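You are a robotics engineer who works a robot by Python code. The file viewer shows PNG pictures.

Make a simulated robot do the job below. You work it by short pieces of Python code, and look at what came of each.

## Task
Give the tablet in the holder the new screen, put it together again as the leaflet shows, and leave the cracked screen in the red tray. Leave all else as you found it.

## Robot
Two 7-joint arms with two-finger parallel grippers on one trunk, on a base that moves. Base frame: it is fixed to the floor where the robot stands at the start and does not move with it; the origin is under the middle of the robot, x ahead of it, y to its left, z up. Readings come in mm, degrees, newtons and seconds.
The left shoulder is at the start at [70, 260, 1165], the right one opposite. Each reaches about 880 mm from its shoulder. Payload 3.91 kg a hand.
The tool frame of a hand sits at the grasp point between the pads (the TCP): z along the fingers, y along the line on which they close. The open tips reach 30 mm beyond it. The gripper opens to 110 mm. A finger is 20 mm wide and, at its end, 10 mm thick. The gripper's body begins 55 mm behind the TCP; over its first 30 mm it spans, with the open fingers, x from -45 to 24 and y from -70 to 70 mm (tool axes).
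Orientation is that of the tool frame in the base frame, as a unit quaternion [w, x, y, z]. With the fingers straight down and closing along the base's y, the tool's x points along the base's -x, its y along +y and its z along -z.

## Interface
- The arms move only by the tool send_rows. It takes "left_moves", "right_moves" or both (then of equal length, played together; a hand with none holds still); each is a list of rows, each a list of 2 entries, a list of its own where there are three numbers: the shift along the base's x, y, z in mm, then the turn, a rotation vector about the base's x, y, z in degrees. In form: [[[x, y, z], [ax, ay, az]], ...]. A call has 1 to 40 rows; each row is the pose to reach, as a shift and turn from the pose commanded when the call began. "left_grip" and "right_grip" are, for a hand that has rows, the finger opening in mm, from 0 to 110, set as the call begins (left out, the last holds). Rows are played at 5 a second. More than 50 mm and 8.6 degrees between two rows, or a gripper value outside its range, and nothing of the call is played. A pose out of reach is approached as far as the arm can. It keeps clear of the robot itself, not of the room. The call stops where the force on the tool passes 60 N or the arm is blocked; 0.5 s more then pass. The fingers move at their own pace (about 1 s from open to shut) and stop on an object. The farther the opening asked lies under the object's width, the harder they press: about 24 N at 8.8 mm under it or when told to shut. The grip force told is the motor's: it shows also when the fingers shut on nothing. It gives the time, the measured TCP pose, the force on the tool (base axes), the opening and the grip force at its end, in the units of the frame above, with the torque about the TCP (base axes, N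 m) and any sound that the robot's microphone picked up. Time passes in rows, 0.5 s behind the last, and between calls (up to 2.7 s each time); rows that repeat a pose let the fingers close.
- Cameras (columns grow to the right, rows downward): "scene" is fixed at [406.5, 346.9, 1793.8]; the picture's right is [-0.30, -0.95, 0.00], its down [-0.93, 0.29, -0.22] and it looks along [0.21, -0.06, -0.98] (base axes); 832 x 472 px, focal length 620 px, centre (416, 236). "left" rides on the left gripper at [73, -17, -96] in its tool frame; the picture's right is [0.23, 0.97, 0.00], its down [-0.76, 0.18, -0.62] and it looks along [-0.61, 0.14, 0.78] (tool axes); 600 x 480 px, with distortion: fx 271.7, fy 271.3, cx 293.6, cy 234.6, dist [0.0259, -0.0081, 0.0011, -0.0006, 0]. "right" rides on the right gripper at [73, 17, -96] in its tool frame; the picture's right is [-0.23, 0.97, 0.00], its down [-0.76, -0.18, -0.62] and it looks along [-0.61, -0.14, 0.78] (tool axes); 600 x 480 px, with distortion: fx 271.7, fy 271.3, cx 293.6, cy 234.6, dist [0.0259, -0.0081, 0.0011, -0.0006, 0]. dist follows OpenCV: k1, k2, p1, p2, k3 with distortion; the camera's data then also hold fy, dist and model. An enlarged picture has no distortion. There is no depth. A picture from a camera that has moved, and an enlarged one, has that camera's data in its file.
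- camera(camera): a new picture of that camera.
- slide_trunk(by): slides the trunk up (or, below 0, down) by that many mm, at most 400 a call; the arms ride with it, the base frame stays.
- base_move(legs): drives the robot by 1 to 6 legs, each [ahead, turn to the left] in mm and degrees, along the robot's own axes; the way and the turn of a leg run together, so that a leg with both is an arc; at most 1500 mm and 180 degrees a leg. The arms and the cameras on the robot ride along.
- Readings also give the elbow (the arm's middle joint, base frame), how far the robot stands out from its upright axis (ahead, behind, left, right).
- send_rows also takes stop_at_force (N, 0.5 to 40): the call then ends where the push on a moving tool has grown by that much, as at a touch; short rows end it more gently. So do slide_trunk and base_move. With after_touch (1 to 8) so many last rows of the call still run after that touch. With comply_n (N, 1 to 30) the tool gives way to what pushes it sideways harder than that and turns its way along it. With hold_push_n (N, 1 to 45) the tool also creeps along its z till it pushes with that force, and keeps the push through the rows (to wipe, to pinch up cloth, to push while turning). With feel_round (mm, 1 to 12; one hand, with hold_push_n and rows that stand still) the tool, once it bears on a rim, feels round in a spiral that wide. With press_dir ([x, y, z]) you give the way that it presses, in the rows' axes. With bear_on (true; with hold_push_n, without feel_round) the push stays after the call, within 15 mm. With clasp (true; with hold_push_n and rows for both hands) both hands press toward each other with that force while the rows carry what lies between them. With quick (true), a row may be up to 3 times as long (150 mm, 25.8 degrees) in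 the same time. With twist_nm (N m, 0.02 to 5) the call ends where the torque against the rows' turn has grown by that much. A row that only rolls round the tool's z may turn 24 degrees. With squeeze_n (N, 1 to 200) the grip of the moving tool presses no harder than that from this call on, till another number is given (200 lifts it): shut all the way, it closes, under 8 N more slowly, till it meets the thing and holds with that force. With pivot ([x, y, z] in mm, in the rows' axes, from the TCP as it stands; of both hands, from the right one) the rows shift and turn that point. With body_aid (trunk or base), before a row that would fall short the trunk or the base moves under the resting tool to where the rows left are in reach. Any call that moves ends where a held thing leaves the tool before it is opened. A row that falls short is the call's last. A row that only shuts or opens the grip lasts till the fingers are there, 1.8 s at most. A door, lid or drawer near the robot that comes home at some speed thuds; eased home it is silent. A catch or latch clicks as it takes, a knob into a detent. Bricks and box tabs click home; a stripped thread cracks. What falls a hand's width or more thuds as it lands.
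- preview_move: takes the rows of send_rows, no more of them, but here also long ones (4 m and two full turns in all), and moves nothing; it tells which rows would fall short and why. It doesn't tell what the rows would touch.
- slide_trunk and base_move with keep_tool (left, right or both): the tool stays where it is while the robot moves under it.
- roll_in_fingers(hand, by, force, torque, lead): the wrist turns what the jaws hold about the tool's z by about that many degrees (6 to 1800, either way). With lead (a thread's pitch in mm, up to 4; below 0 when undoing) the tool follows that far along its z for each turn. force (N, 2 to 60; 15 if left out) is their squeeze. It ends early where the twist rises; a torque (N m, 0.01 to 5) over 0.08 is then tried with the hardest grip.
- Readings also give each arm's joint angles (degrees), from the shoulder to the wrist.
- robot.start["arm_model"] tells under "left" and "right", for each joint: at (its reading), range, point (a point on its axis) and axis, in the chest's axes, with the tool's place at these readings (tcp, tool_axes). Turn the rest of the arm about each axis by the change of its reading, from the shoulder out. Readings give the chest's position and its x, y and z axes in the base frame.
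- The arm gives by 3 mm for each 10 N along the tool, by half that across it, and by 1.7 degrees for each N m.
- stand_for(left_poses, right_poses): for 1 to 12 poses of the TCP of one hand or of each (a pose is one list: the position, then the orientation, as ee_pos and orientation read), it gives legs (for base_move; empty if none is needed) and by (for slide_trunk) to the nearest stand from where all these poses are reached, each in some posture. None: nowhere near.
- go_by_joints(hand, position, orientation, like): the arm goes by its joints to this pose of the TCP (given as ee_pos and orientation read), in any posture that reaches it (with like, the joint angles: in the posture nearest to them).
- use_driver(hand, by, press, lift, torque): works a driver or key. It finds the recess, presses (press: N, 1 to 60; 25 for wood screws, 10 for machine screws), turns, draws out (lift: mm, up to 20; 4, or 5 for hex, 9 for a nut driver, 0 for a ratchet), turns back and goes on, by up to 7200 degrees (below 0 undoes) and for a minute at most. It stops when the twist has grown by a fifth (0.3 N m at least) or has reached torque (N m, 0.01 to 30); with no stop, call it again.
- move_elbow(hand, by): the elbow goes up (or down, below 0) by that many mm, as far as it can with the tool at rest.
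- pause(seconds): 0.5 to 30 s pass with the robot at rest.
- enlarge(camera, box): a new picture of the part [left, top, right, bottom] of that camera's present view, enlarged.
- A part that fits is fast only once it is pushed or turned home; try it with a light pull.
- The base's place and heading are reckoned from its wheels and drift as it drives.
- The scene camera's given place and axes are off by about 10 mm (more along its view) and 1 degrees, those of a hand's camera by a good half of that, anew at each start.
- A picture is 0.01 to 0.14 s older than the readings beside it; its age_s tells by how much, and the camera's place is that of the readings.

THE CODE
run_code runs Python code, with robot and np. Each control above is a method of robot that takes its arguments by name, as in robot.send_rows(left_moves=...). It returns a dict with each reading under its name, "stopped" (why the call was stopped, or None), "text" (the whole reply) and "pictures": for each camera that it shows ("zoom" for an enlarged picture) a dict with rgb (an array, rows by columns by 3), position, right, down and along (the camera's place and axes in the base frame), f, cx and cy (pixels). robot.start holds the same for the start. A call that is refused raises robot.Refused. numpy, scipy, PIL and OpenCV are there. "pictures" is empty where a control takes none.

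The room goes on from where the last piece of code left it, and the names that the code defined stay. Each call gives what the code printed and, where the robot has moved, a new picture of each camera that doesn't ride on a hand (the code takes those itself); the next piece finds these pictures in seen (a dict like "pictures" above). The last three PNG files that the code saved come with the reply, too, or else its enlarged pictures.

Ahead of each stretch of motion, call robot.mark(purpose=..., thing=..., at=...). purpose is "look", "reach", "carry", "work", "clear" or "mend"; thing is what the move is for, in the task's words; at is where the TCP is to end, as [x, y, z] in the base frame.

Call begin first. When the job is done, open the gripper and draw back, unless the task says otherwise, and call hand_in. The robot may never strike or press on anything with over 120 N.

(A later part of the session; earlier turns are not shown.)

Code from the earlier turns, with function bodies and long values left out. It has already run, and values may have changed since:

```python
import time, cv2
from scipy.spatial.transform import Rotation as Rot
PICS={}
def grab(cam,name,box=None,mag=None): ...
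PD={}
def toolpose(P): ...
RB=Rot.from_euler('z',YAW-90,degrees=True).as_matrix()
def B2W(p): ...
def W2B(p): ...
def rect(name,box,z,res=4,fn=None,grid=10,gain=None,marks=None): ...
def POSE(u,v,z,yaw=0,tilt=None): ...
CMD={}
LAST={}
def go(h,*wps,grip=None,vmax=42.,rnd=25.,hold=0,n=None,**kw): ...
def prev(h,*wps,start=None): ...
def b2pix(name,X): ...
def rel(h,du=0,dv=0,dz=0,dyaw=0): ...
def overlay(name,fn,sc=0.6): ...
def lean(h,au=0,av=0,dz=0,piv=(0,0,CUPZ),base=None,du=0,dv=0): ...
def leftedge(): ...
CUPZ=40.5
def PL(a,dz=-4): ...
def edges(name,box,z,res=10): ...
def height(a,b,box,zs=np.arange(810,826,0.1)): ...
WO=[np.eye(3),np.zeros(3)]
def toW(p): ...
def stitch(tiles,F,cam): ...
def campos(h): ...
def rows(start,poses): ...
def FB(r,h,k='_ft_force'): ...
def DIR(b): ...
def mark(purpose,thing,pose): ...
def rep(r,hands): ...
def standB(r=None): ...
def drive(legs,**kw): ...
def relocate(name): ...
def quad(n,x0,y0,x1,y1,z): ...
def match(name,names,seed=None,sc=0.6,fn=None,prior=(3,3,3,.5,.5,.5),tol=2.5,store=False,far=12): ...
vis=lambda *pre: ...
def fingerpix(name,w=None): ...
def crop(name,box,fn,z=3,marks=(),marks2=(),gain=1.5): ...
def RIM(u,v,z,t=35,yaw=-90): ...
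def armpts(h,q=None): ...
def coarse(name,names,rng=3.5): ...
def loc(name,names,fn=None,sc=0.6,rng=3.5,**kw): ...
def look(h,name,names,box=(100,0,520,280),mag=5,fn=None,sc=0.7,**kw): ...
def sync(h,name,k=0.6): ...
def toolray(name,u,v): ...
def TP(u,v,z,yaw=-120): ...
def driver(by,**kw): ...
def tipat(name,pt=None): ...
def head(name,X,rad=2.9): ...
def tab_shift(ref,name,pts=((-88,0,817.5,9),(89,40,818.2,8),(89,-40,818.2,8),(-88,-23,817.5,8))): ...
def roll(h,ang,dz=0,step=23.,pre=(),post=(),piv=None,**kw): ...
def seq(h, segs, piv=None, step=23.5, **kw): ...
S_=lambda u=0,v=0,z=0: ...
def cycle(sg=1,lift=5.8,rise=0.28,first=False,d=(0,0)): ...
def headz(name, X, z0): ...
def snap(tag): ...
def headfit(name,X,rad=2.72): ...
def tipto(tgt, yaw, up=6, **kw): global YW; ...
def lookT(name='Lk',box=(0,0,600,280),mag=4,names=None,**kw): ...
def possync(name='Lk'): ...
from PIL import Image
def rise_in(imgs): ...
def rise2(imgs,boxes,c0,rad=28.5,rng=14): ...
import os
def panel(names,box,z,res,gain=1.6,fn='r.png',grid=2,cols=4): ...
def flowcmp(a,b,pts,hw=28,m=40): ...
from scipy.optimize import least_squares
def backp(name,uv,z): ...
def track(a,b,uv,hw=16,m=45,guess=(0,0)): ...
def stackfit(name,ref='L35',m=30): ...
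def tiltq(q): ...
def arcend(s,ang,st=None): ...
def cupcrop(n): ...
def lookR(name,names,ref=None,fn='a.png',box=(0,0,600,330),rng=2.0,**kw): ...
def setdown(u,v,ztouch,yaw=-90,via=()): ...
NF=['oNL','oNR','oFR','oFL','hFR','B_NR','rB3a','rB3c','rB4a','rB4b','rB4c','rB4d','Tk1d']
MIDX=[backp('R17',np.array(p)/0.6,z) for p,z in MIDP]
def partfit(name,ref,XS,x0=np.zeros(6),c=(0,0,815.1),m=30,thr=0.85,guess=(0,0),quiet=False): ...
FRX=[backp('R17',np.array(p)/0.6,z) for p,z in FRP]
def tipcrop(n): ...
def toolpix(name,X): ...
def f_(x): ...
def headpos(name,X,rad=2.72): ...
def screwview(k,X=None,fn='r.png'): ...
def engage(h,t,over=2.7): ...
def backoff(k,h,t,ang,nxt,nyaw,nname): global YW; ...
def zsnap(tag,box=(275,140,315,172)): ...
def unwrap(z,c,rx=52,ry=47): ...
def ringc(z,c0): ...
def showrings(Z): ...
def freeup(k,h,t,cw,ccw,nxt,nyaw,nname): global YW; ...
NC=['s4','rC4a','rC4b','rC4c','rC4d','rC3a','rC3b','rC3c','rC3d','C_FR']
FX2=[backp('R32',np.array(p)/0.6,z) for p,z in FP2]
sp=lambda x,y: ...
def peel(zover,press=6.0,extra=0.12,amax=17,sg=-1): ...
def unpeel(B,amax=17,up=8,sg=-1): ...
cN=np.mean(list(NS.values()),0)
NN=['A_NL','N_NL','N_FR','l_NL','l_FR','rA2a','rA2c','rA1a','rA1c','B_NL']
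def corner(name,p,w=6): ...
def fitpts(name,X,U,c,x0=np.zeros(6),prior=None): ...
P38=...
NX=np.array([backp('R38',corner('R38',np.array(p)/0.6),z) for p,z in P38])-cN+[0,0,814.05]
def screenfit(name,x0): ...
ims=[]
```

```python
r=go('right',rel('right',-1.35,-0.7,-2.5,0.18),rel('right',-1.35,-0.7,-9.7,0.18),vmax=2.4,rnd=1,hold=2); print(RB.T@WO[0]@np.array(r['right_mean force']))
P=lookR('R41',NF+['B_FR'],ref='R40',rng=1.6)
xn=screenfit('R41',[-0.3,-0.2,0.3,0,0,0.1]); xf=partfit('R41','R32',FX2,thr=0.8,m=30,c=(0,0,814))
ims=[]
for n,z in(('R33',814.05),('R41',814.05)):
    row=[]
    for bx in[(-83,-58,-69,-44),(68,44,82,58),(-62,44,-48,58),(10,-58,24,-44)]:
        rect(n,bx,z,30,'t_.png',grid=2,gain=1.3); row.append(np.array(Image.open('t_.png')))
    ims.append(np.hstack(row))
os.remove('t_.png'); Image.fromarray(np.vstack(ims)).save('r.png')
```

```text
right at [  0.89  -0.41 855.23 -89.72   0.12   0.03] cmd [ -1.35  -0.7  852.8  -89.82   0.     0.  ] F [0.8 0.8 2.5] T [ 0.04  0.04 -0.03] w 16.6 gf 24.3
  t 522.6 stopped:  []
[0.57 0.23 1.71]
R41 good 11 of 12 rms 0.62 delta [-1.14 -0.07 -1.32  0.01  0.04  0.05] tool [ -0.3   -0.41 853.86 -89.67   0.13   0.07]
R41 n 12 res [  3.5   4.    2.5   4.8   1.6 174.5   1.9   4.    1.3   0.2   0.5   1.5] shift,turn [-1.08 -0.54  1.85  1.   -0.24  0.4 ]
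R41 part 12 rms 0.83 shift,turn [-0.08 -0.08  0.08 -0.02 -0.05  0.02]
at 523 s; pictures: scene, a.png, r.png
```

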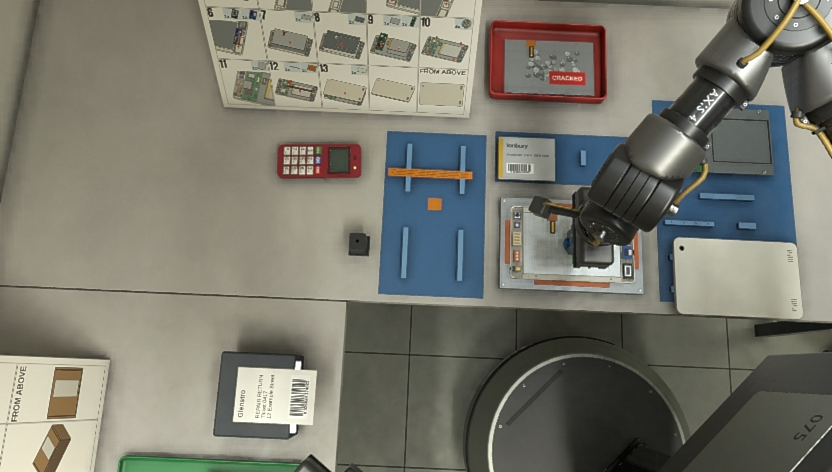

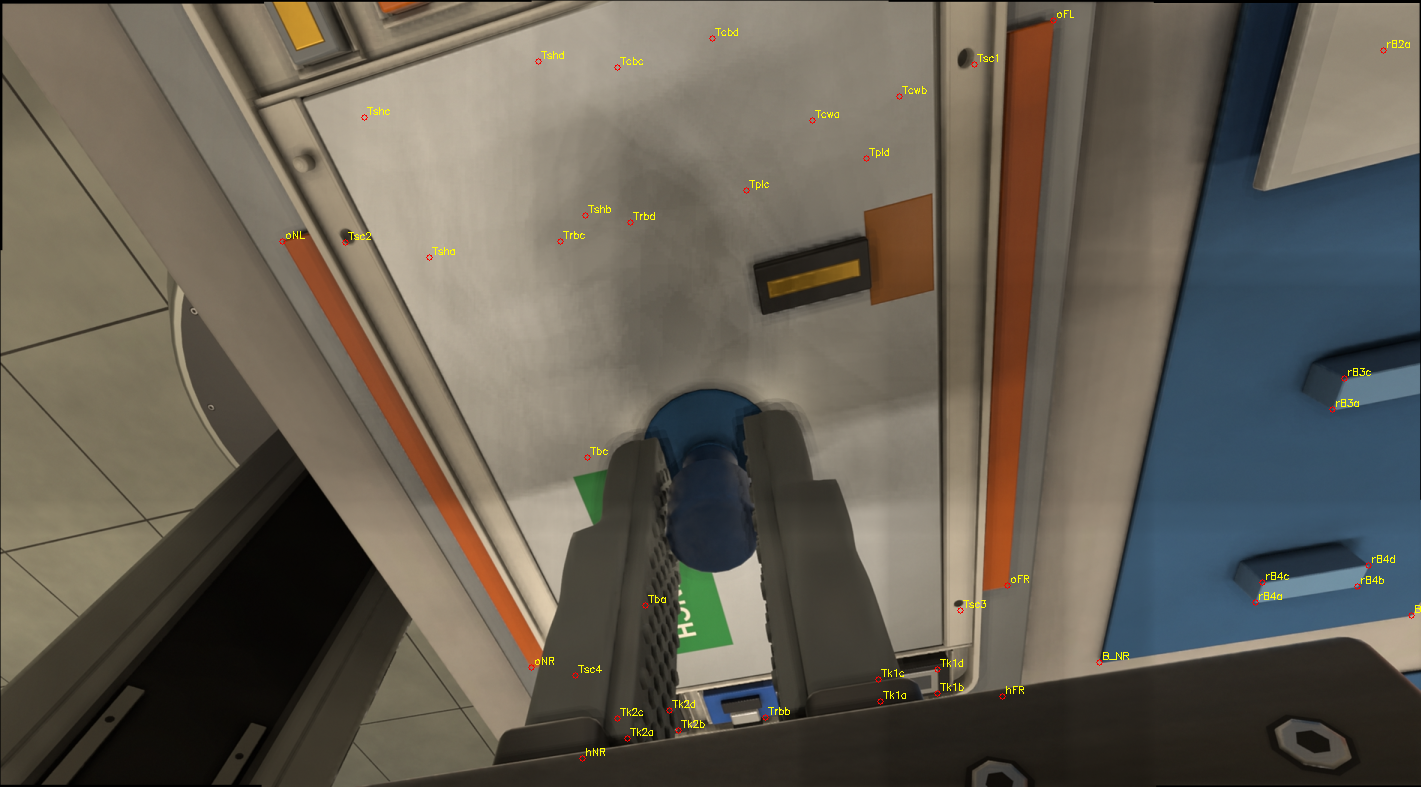

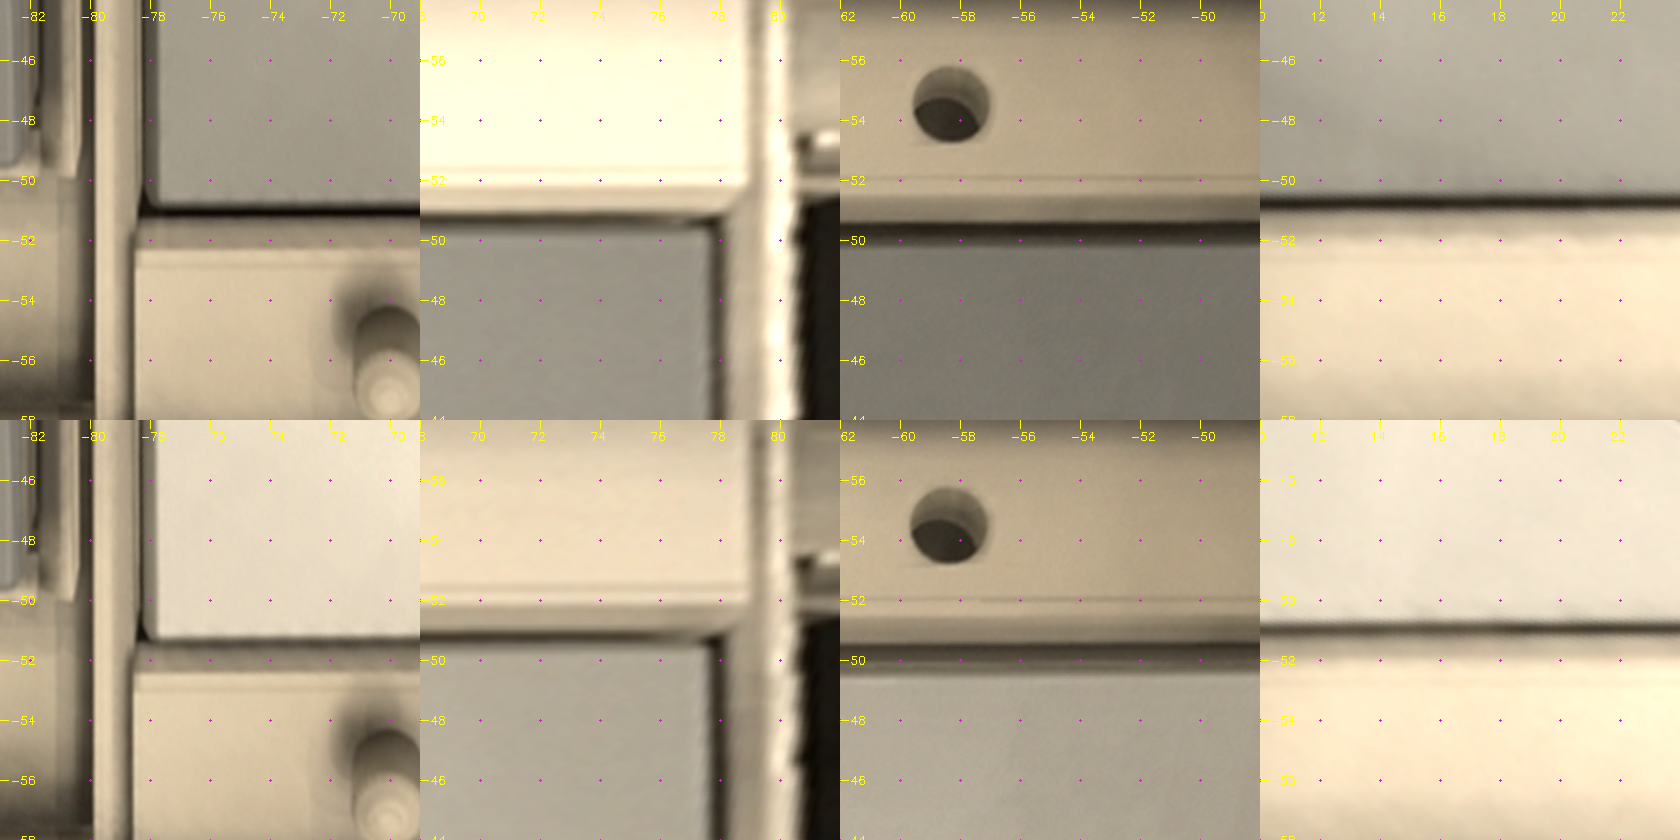

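```python
mark('work','new screen',rel('right',0,0,-4))
B1_=peel(-1.0,press=5.8,sg=-1)
mark('clear','new screen',lean('right',-17,dz=8,base=B1_,piv=(0,15,CUPZ)))
r=unpeel(B1_,sg=-1)
P=grab('right','R42',box=[0,0,600,330],mag=4); P['w']=LAST['right_grip_width']
loc('R42',NF+['B_FR'],'a.png',0.6,rng=2.4,prior=(3,3,3,.2,.2,.3))
row=[]
for bx in[(-83,-58,-69,-44),(68,44,82,58),(-62,44,-48,58),(10,-58,24,-44)]:
    rect('R42',bx,814.05,30,'t_.png',grid=2,gain=1.3); row.append(np.array(Image.open('t_.png')))
os.remove('t_.png'); Image.fromarray(np.hstack(row)).save('r.png')
```

```text
right at [  0.11  10.18 855.7  -89.38 -17.03   0.19] cmd [ -1.35  11.8  848.94 -89.82 -17.     0.  ] F [ 1.5 -3.2 15. ] T [-0.05 -0.03  0.03] w 16.7 gf 24.0
  t 524.4 stopped:  []
right at [  0.69  11.46 866.86 -89.63 -16.75   0.12] cmd [ -1.35  11.8  864.42 -89.82 -17.     0.  ] F [0.5 0.3 1.4] T [-0.02  0.02  0.02] w 16.7 gf 23.9
  t 525.6 stopped:  []
R42 good 5 of 6 rms 0.81 delta [-0.88  0.92 -1.62 -0.03 -0.01  0.06] tool [ -0.12  12.4  865.29 -89.57 -16.78   0.09]
at 526 s; pictures: scene, a.png, r.png
```

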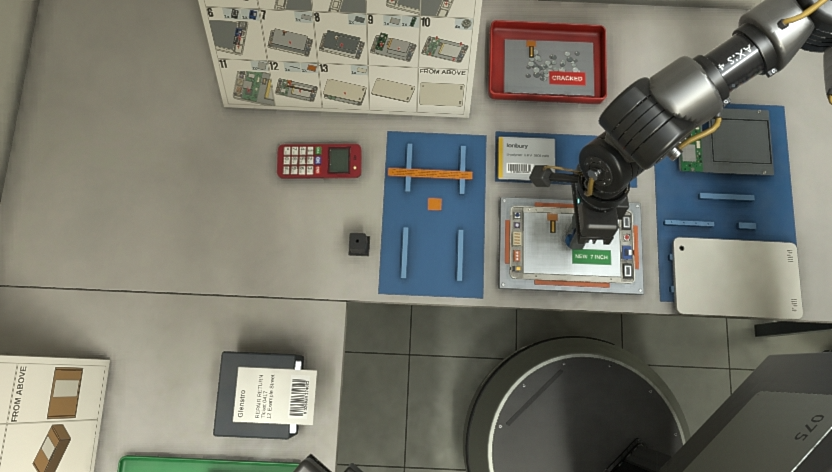

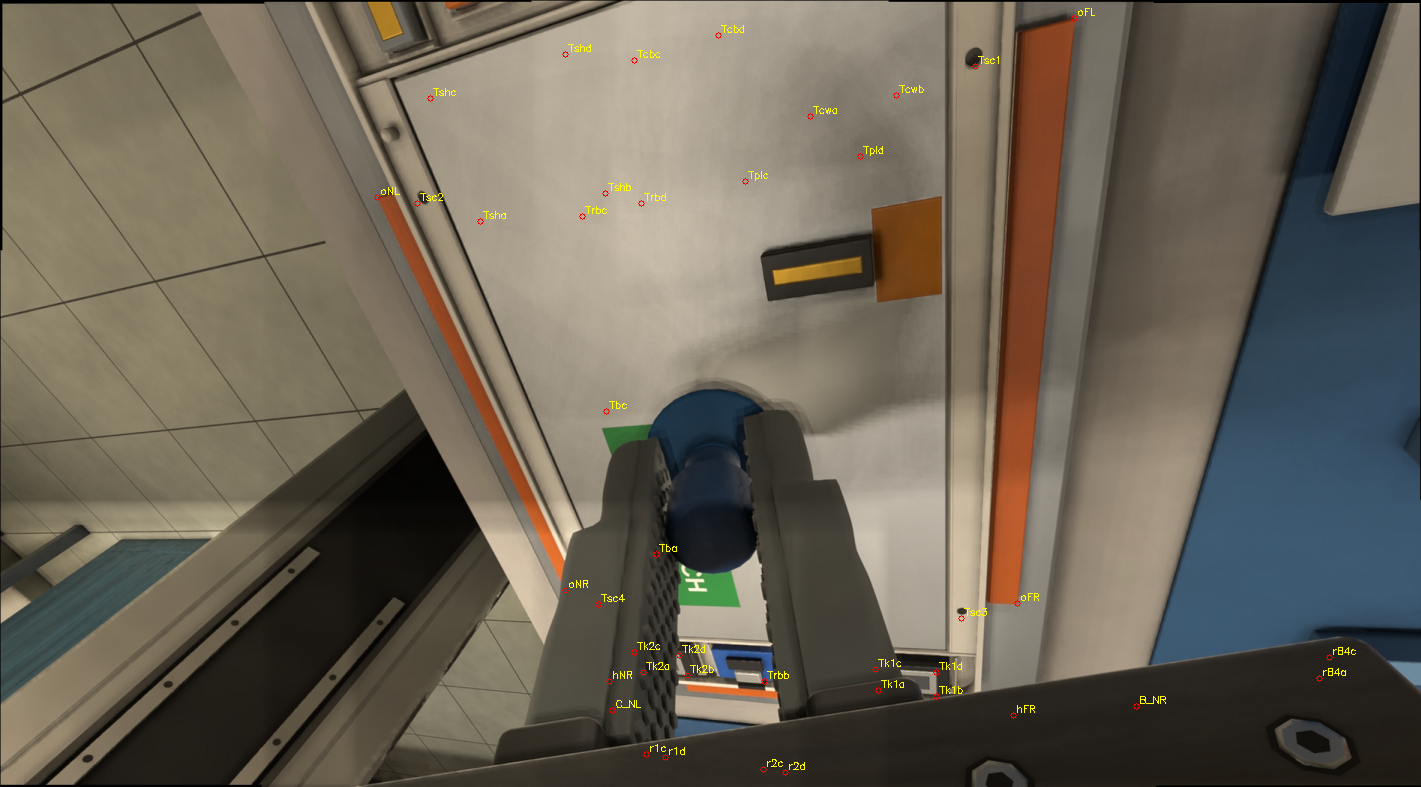

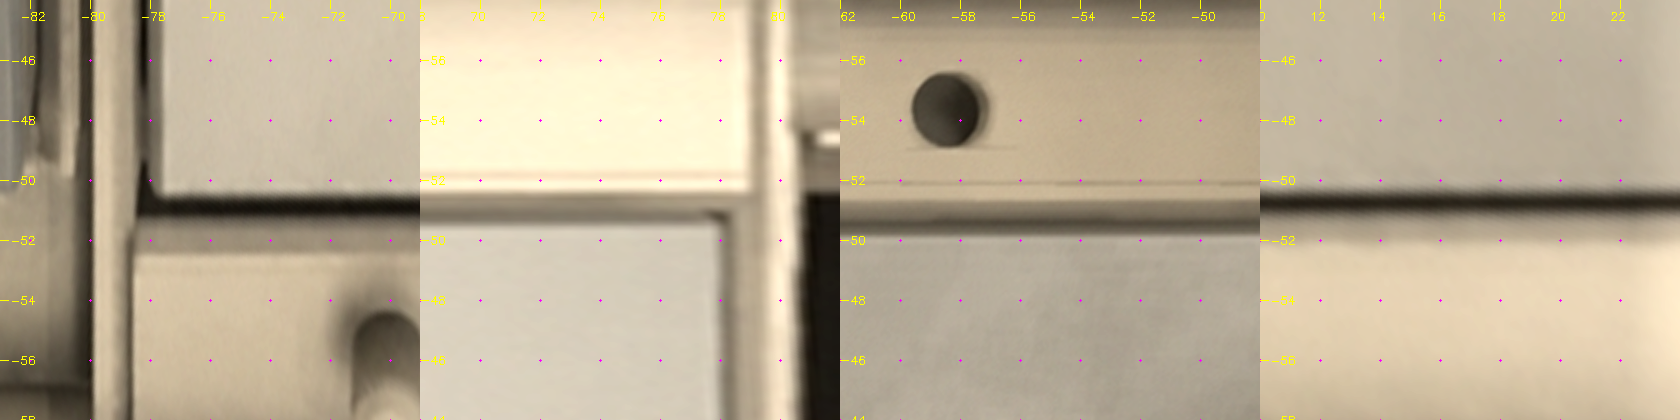

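```python
print(MIDX[15])
w=[POSE(8,30,884,-90),POSE(110,150,884,-90),POSE(252,190,874,-90),POSE(258.6,191.2,857.5,-90)]
prev('right',*w)
mark('reach','midframe with the board on it',w[-1])
r=go('right',*w,rnd=30)
P=grab('right','R43',box=[0,0,600,330],mag=4); P['w']=LAST['right_grip_width']; PD['R43']=PD['R28'].copy(); overlay('R43','a.png',0.6)
```

```text
[-21.6   39.06 817.3 ]
every row is in reach
right at [260.87 190.12 858.4  -89.83   0.24  -0.13] cmd [258.6 191.2 857.5 -90.    0.    0. ] F [ 0.1  0.8 -0.1] T [-0.01 -0.03  0.  ] w 16.7 gf 24.1
  t 528.5 stopped:  []
at 529 s; pictures: scene, a.png
```

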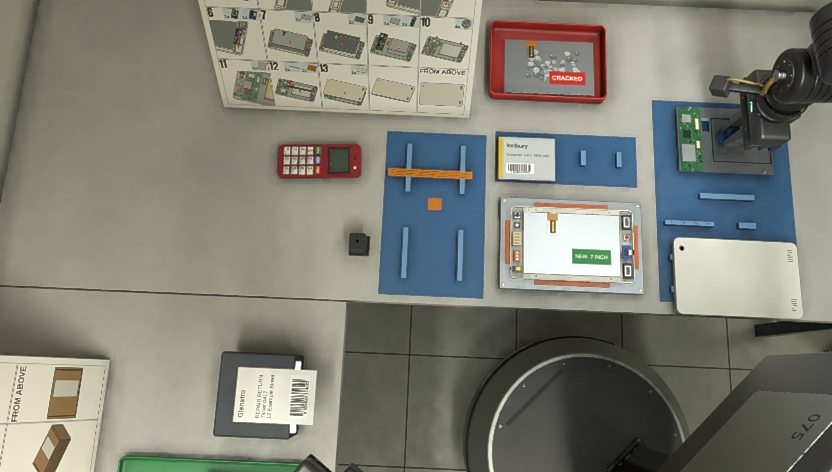

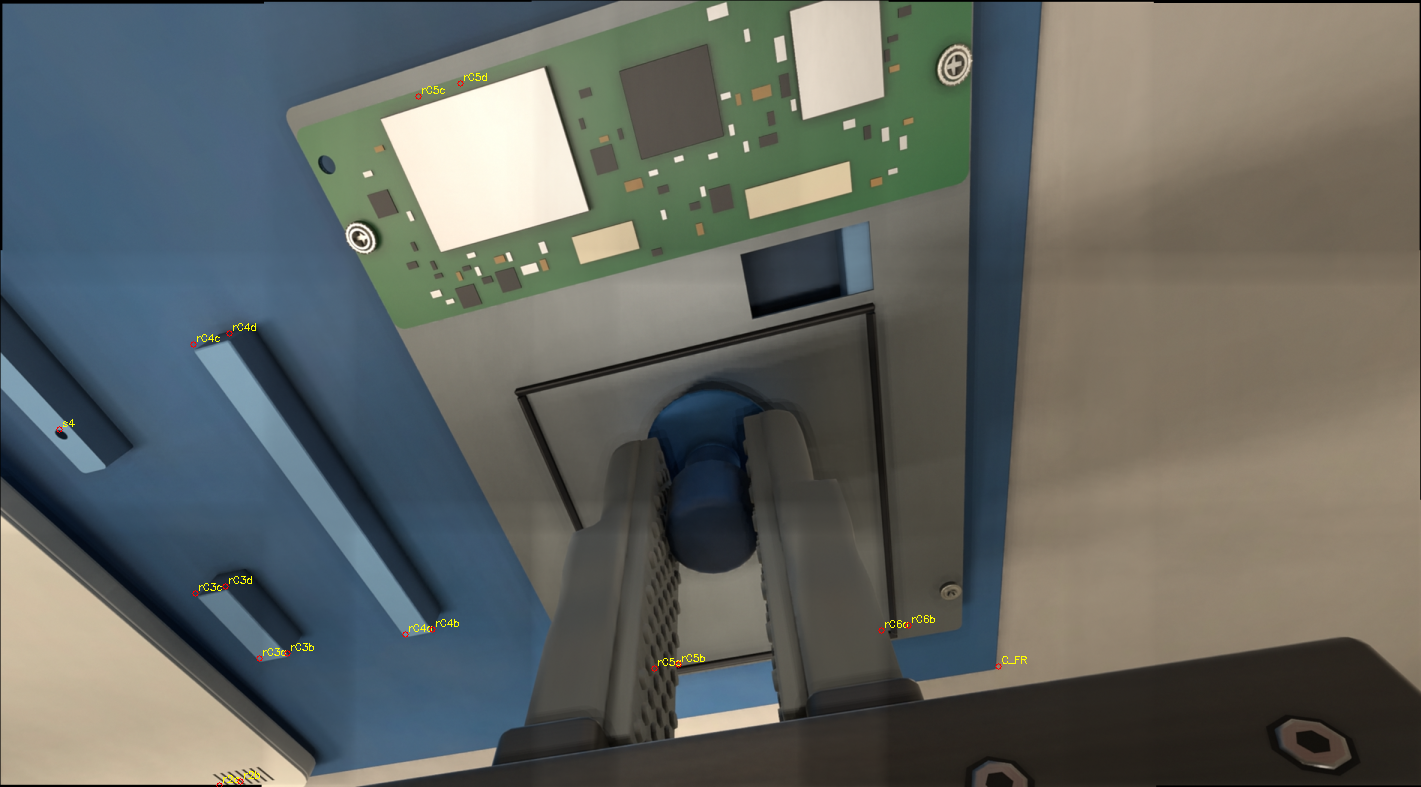

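```python
loc('R43',NC,None,rng=2,prior=(3,3,3,.15,.15,.3)); sync('right','R43',k=0)
r=go('right',POSE(258.8,191.2,853,-90),POSE(258.8,191.2,847.0,-90),vmax=3.5,rnd=2)
w=[POSE(256,190,880,-90),POSE(110,140,880,-90),POSE(0,3,877,-90),POSE(-2.3,-0.7,862,-89.8)]
mark('carry','midframe with the board on it',POSE(-2.3,-0.7,855,-90))
r=go('right',*w,rnd=14,vmax=34)
P=lookR('R44',NF+['B_FR'],ref='R41',rng=2.4)
xm=partfit('R44','R17',MIDX,thr=0.8,m=45); xf=partfit('R44','R32',FX2,thr=0.8,m=30,c=(0,0,814))
```

```text
R43 good 10 of 10 rms 0.44 delta [-1.01  1.45 -1.36 -0.08  0.04  0.05] tool [259.8  191.49 857.   -89.78   0.16  -0.09]
right at [259.43 190.62 851.08 -89.83   0.28  -0.13] cmd [258.8 191.2 847.  -90.    0.    0. ] F [ 1.1 -0.5  6.2] T [-0.02  0.    0.01] w 16.7 gf 23.9
  t 529.8 stopped:  []
right at [ -2.41  -1.71 862.48 -89.9    0.22  -0.11] cmd [ -2.3  -0.7 862.  -89.8   0.    0. ] F [ 0.1 -0.8  0. ] T [-0.02  0.   -0.02] w 16.7 gf 24.0
  t 532.8 stopped:  []
R44 good 12 of 14 rms 0.58 delta [-0.24  0.92  0.53  0.07  0.04  0.02] tool [ -2.71  -0.63 862.94 -89.88   0.29  -0.07]
R44 part 20 rms 0.37 shift,turn [-0.67 -1.01  8.21  0.21 -0.3  -0.07]
R44 part 1 rms 0.0 shift,turn [-0.05  0.23 -0.09  0.    0.14  0.35]
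at 533 s; pictures: scene, a.png
```

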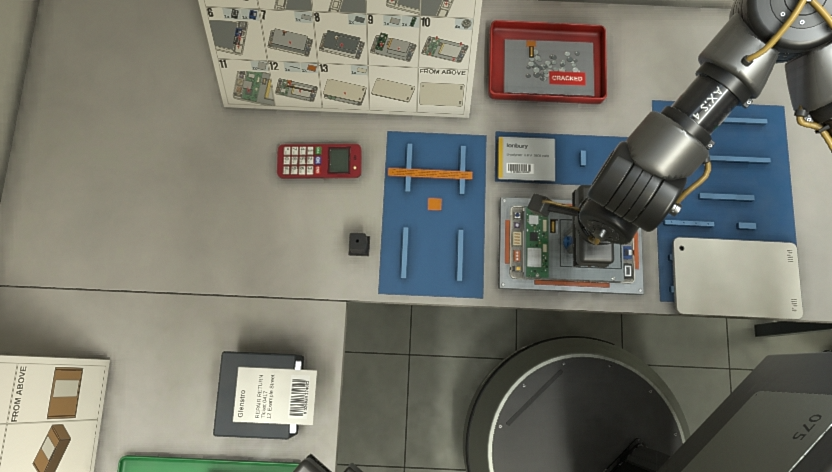

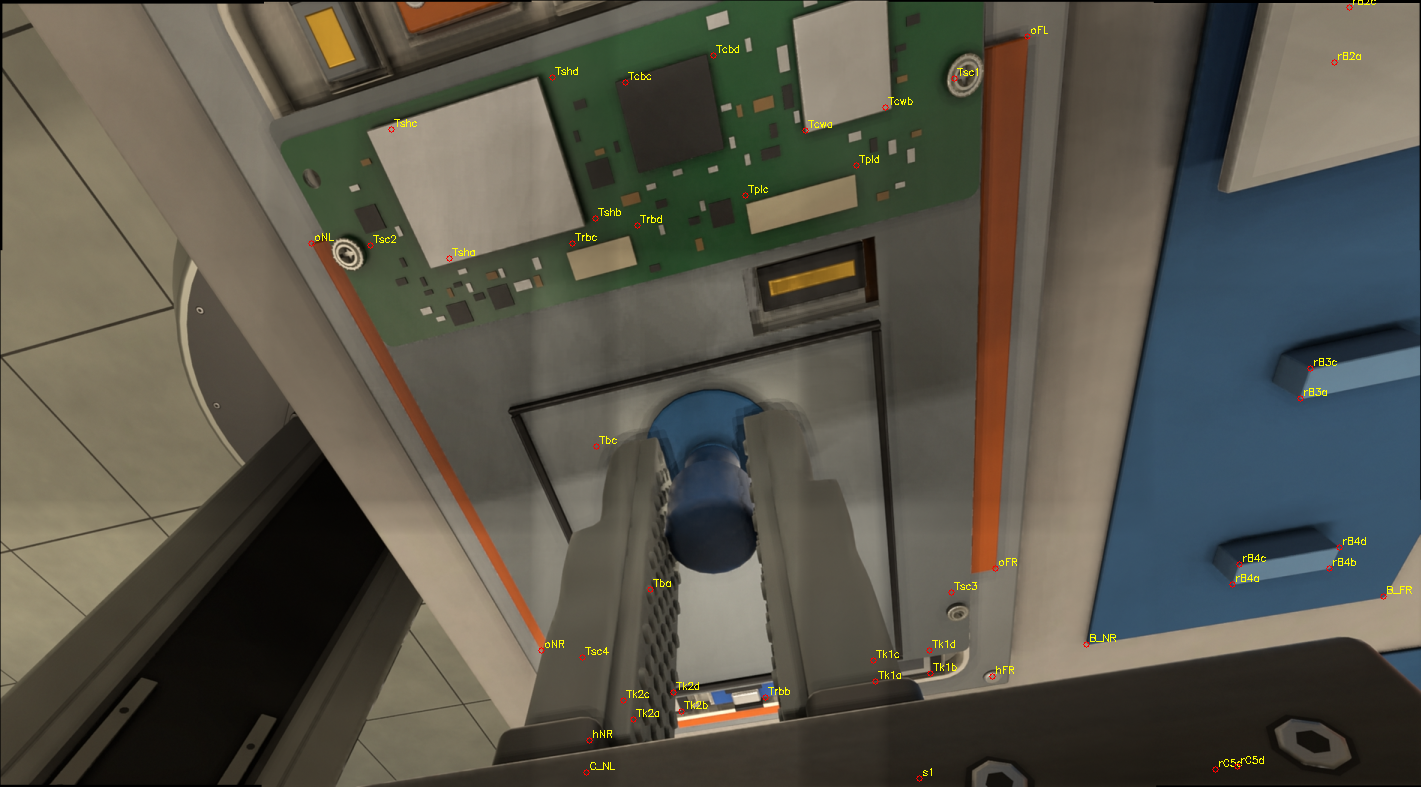

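```python
def plan2d(name,ref,XS,m=30,hw=14,thr=0.8):
    A=[];B=[]
    for X in XS:
        p=b2pix(ref,np.atleast_2d(X))[0]; g=b2pix(name,np.atleast_2d(X))[0]-p
        try: q,v=track(ref,name,p,hw=hw,m=m,guess=g)
        except Exception: continue
        if v>thr: A.append(X[:2]); B.append(backp(name,q,X[2])[:2]); print('   ',np.round(X[:2]),(B[-1]-A[-1]).round(2),round(v,2))
    A=np.array(A);B=np.array(B); s=least_squares(lambda x:(A+x[:2]+np.radians(x[2])*np.c_[-A[:,1],A[:,0]]-B).ravel(),np.zeros(3),loss='soft_l1',f_scale=0.1); print(name,'vs',ref,'shift',s.x[:2].round(2),'turn',s.x[2].round(2)); return s.x
FR17=[FRX[i] for i in(0,2,3,4,5)]+[backp('R17',np.array(p)/0.6,z) for p,z in[((741,693),817.4),((930,652),817.4),((926,671),817.4),((962,676),817.3)]]
f41=plan2d('R41','R17',FR17,m=10); f44=plan2d('R44','R17',FR17,m=10)
xb=partfit('R44','R17',MIDX[:14]+MIDX[17:],thr=0.8,m=45)
c=np.array([0,0,815.1]); T=lambda x,Y:(np.atleast_2d(Y)-c)@Rot.from_rotvec(np.radians(x[3:])).as_matrix().T+c+x[:3]
for X in MIDX[14:17]:
    q,v=track('R17','R44',b2pix('R17',X[None])[0],m=45); Y=T(xm,X)[0]; print('pocket',X.round(1),(backp('R44',q,Y[2])-Y).round(2),round(v,2))
```

```text
[-83. -42.] [-0.55 -0.63] 0.97
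    [-83. -45.] [-0.54 -0.65] 0.95
    [-84. -30.] [-0.41 -0.74] 0.92
    [ 90. -11.] [-0.24 -0.28] 0.99
    [85. 48.] [-0.53 -0.16] 0.99
    [94. 47.] [-0.46  0.01] 0.95
    [99. 58.] [-0.83  0.2 ] 0.8
R41 vs R17 shift [-0.5  -0.39] turn 0.18
    [-83. -42.] [-0.54 -0.58] 0.96
    [-83. -45.] [-0.53 -0.66] 0.98
    [-84. -30.] [-0.6  -0.74] 0.88
    [ 90. -11.] [-0.61 -0.1 ] 0.94
    [94. 47.] [-0.72 -0.17] 0.99
    [99. 58.] [-0.74 -0.15] 1.0
R44 vs R17 shift [-0.64 -0.41] turn 0.15
R44 part 18 rms 0.31 shift,turn [-0.67 -1.03  8.18  0.26 -0.27 -0.09]
pocket [-21.4 -38.5 817.3] [ 0.04 -0.01  0.  ] 0.99
pocket [-21.6  39.1 817.3] [-0.1   0.09  0.  ] 0.98
pocket [ 76.5  38.7 817.3] [0.17 0.41 0.  ] 0.64
at 533 s; pictures: none, as the robot has not moved
```

```python
def adj(du,dv,dz,au=0,av=0,az=0,base=None):
    t,R=base or CMD['right']; c=t+R@np.array([0,0,40.]); D=Rot.from_rotvec(np.radians(RB@np.array([au,av,az],float))).as_matrix()
    return (c+D@(t-c)+RB@np.array([du,dv,dz],float),D@R)
r=go('right',adj(0.09,0.61,-4.2,-0.2,0.3,0.23),n=4)
P=lookR('R45',NF+['B_FR'],ref='R44',rng=1.6,fn=None)
xm=partfit('R45','R17',MIDX,thr=0.8,m=45); f45=plan2d('R45','R17',FR17,m=10)
crop('R45',(400,150,700,480),'c.png',z=3,gain=1.4)
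```

```text
right at [ -1.33  -1.83 859.51 -89.39  -0.37   0.23] cmd [ -2.     0.05 857.8  -89.57  -0.2    0.3 ] F [-0.2 -1.  -0.2] T [ 0.02  0.02 -0.03] w 16.7 gf 24.2
  t 534.1 stopped:  []
R45 good 12 of 14 rms 0.7 delta [-0.73  1.47 -1.32  0.06  0.07 -0.03] tool [ -2.18  -0.29 858.08 -89.41  -0.32   0.31]
R45 part 21 rms 2.15 shift,turn [ 0.03  0.01  3.15 -0.14  0.46  0.49]
    [-83. -42.] [-0.54 -0.74] 0.98
    [-83. -45.] [-0.51 -0.72] 0.97
    [-84. -30.] [-0.51 -0.76] 0.94
    [ 90. -11.] [-0.26 -0.23] 1.0
    [85. 48.] [-0.63 -0.11] 0.99
    [94. 47.] [-0.55  0.04] 0.96
    [99. 58.] [-0.57 -0.02] 0.81
R45 vs R17 shift [-0.49 -0.43] turn 0.19
at 534 s; pictures: scene, c.png
```

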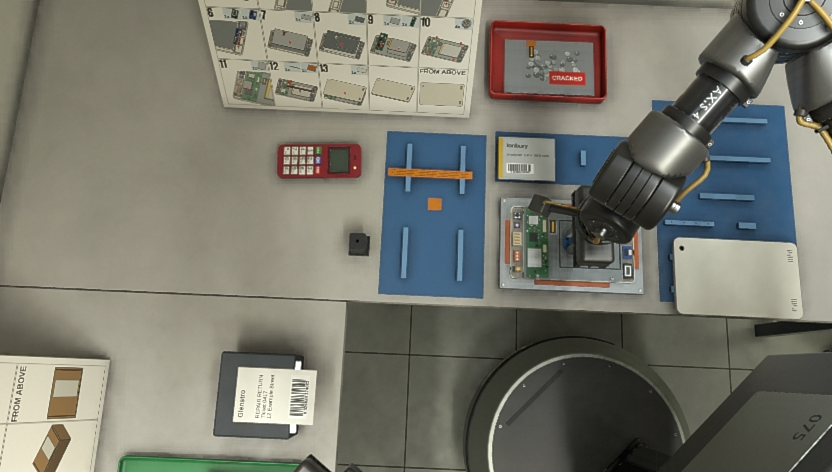

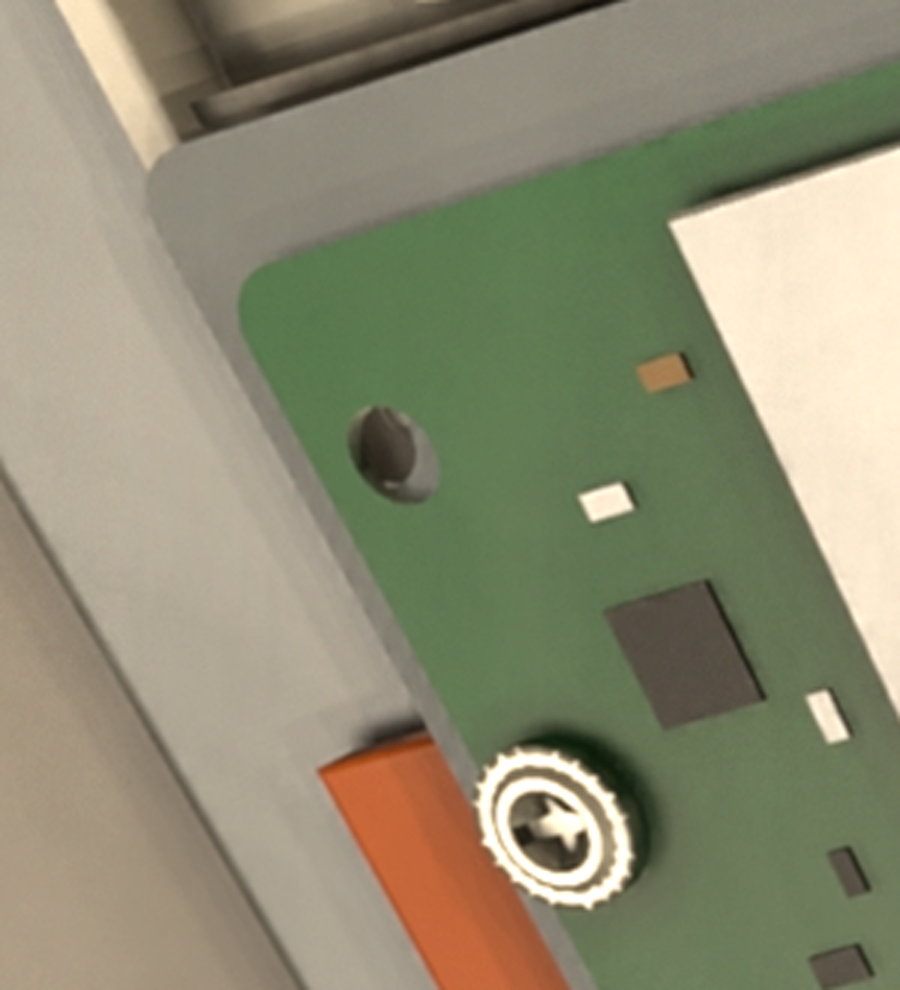

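```python
xb=partfit('R45','R17',MIDX[:14]+MIDX[17:],thr=0.8,m=45)
MF=[((521,396),817.3),((873,309),817.3),((897,637),817.3)]
MW=[backp('R44',np.array(p)/0.6,z+8.2) for p,z in[((511,410),817.3),((879,322),817.3),((741,271),815.1),((874,238),815.1),((753,335),815.1),((879,306),815.1),((272,125),815.1),((958,612),816.9)]]
xm2=partfit('R45','R44',MW,thr=0.7,m=30,c=(0,0,823.3))
Image.fromarray(np.vstack([cv2.resize(PICS[n]['rgb'][0:640,380:1800],None,fx=1,fy=1) for n in('R44','R45')])).save('a.png')
z=robot.enlarge(camera='scene',box=[505,198,575,288])['pictures']['zoom']['rgb']; Image.fromarray(z).resize((z.shape[1]*2,z.shape[0]*2),Image.BICUBIC).save('z.png')
```

```text
R45 part 18 rms 0.3 shift,turn [ 0.03  0.07  3.17 -0.03  0.52  0.54]
R45 part 8 rms 1.12 shift,turn [ 0.01 -0.02 -4.25  0.38  1.44  0.84]
at 534 s; pictures: a.png, z.png
```

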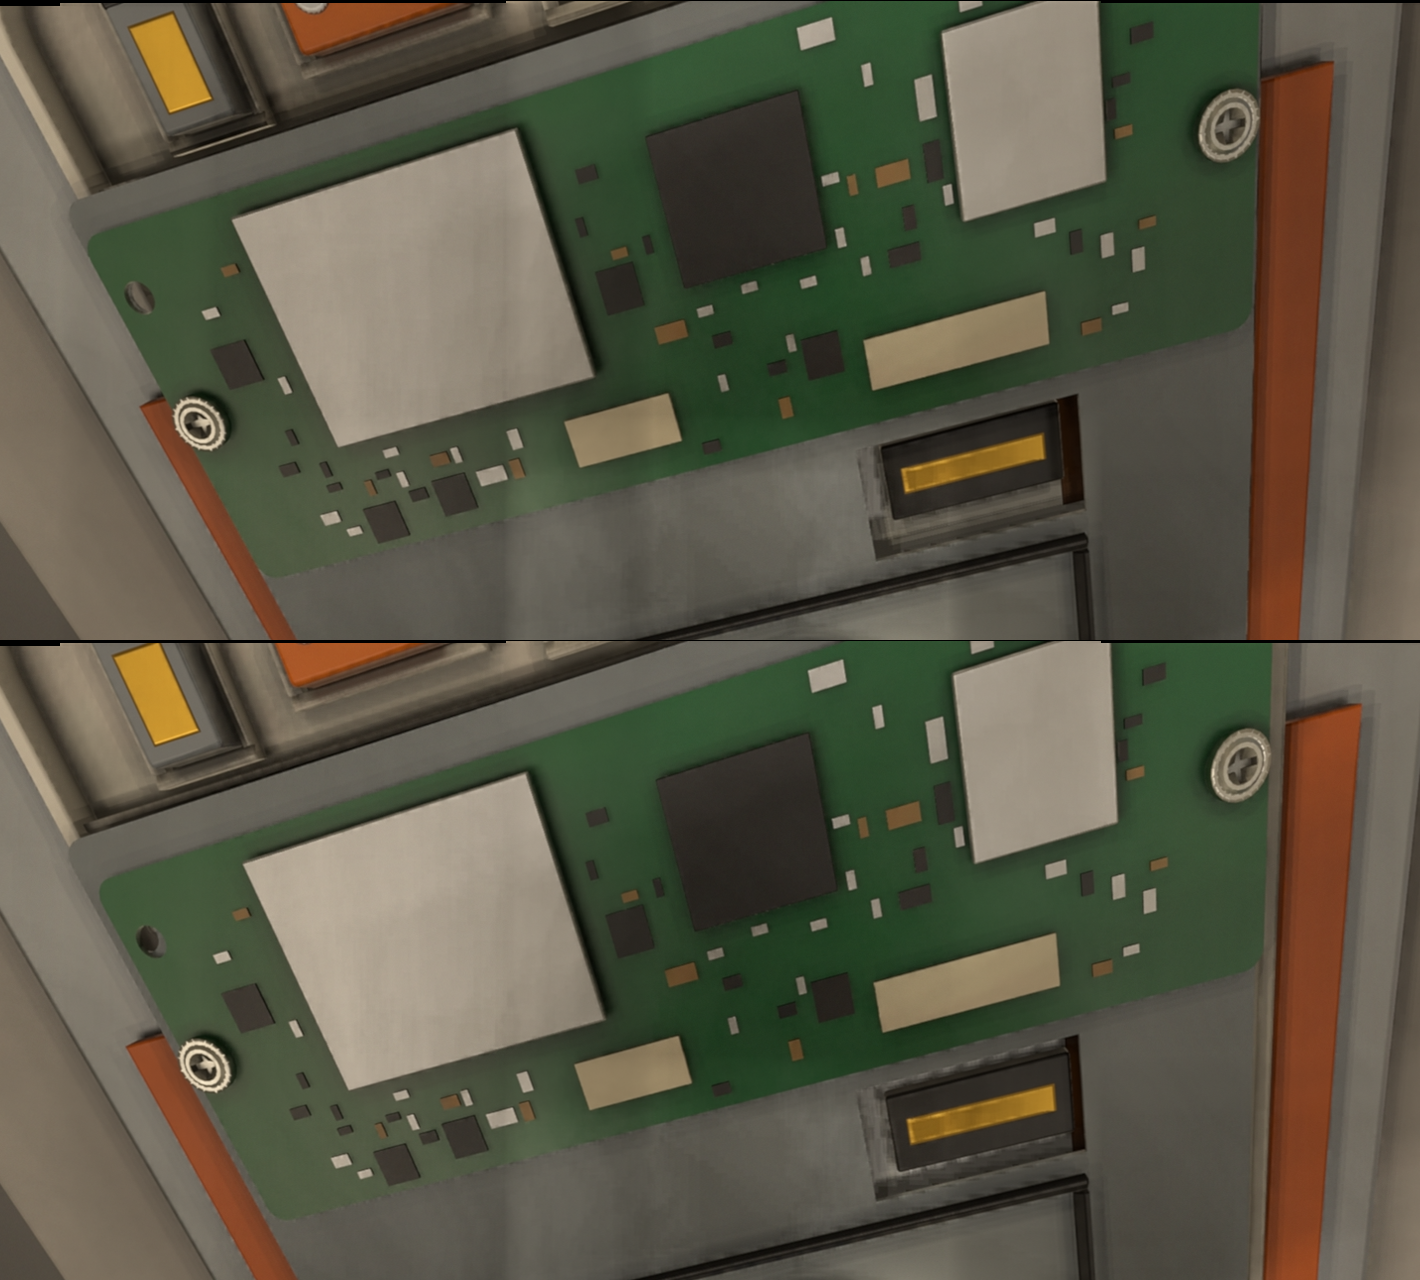

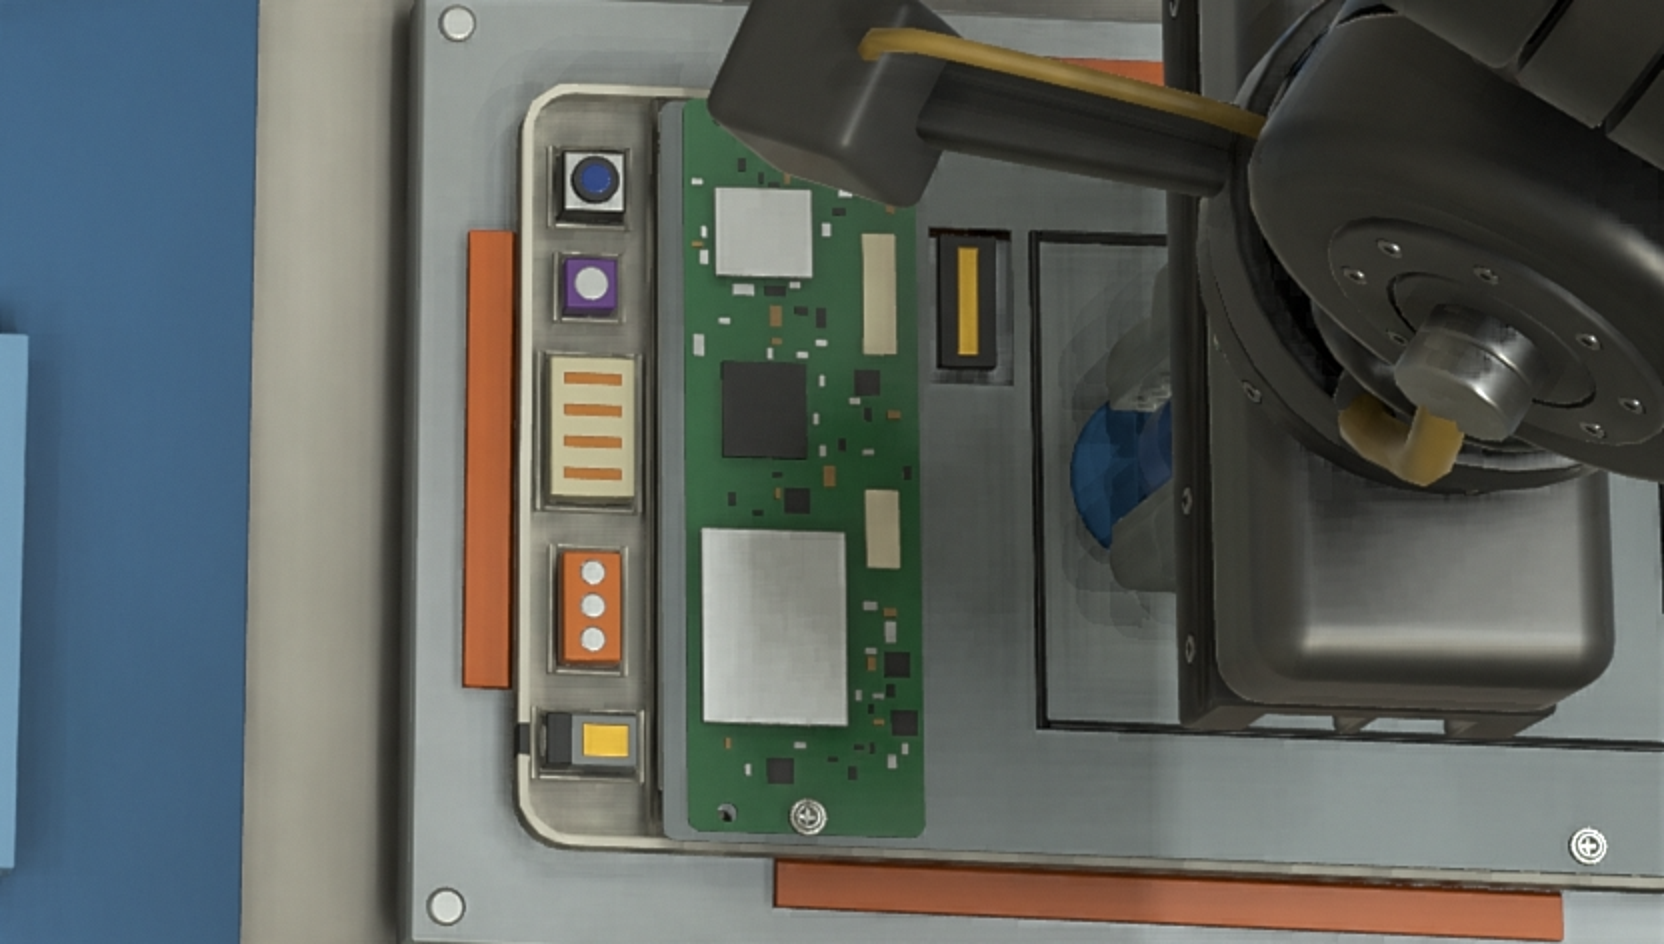

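```python
MIDC=[backp('R44',np.array(p)/0.6,z+8.2) for p,z in[((511,410),817.3),((879,322),817.3),((272,125),815.1),((903,655),817.3)]]
def midpose(name):
    # the midframe rides rigidly with the cup: carry its pose of R44 along with the hand
    R0,t0=toolpose(PICS['R44']); R1,t1=toolpose(PICS[name]); x0=np.array([-0.67,-1.01,8.21,0.21,-0.3,-0.07]); c=np.array([0,0,815.1])
    D=R1@R0.T; p=W2B(D@(B2W(c+x0[:3])-t0)+t1)-c; rv=Rot.from_matrix(RB.T@D@RB@Rot.from_rotvec(np.radians(x0[3:])).as_matrix()).as_rotvec(degrees=True)
    fl=[(track('R44',name,b2pix('R44',X[None])[0],hw=10,m=10)[0]-b2pix('R44',X[None])[0]).round(1) for X in MIDC[:3]]
    print(name,'midframe',np.r_[p,rv].round(2),'slip px',fl); return np.r_[p,rv]
midpose('R45')
r=go('right',adj(-0.1,0.72,-0.2,0,0,-0.12),n=3)
P=lookR('R46',NF+['B_FR'],ref='R45',rng=1.6,fn=None)
xm=midpose('R46'); xb=partfit('R46','R17',MIDX[:14]+MIDX[17:],thr=0.8,m=45); f46=plan2d('R46','R17',FR17,m=10)
crop('R46',(400,150,700,480),'c.png',z=3,gain=1.4)
```

```text
R45 midframe [-0.41 -1.08  3.35 -0.4   0.08  0.4 ] slip px [array([ 0.1, -0.6]), array([0.4, 0.7]), array([-2. ,  7.1])]
right at [ -2.47   0.92 859.55 -89.36  -0.46   0.38] cmd [ -2.1    0.77 857.6  -89.69  -0.2    0.3 ] F [ 0.9 -0.2 -2.3] T [-0.1   0.05 -0.04] w 16.7 gf 23.9
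  t 534.8 stopped:  []
R46 good 11 of 13 rms 0.85 delta [ 0.02 -0.07 -1.95  0.07 -0.02 -0.04] tool [ -2.42   0.91 857.61 -89.4   -0.39   0.36]
R46 midframe [-0.68  0.08  2.87 -0.47  0.13  0.41] slip px [array([-0.9,  0.6]), array([0.2, 0.5]), array([-4. ,  2.4])]
R46 part 18 rms 0.38 shift,turn [-0.25  0.98  2.78 -0.56  0.69  0.47]
    [-83. -42.] [-0.44 -0.74] 0.97
    [-83. -45.] [-0.41 -0.74] 0.97
    [-84. -30.] [-0.43 -0.72] 0.94
    [ 90. -11.] [-0.23  0.08] 0.99
    [85. 48.] [-0.66  0.15] 0.99
    [94. 47.] [-0.6   0.39] 0.82
    [99. 58.] [-0.29 -0.18] 0.81
R46 vs R17 shift [-0.45 -0.34] turn 0.25
at 535 s; pictures: scene, c.png
```

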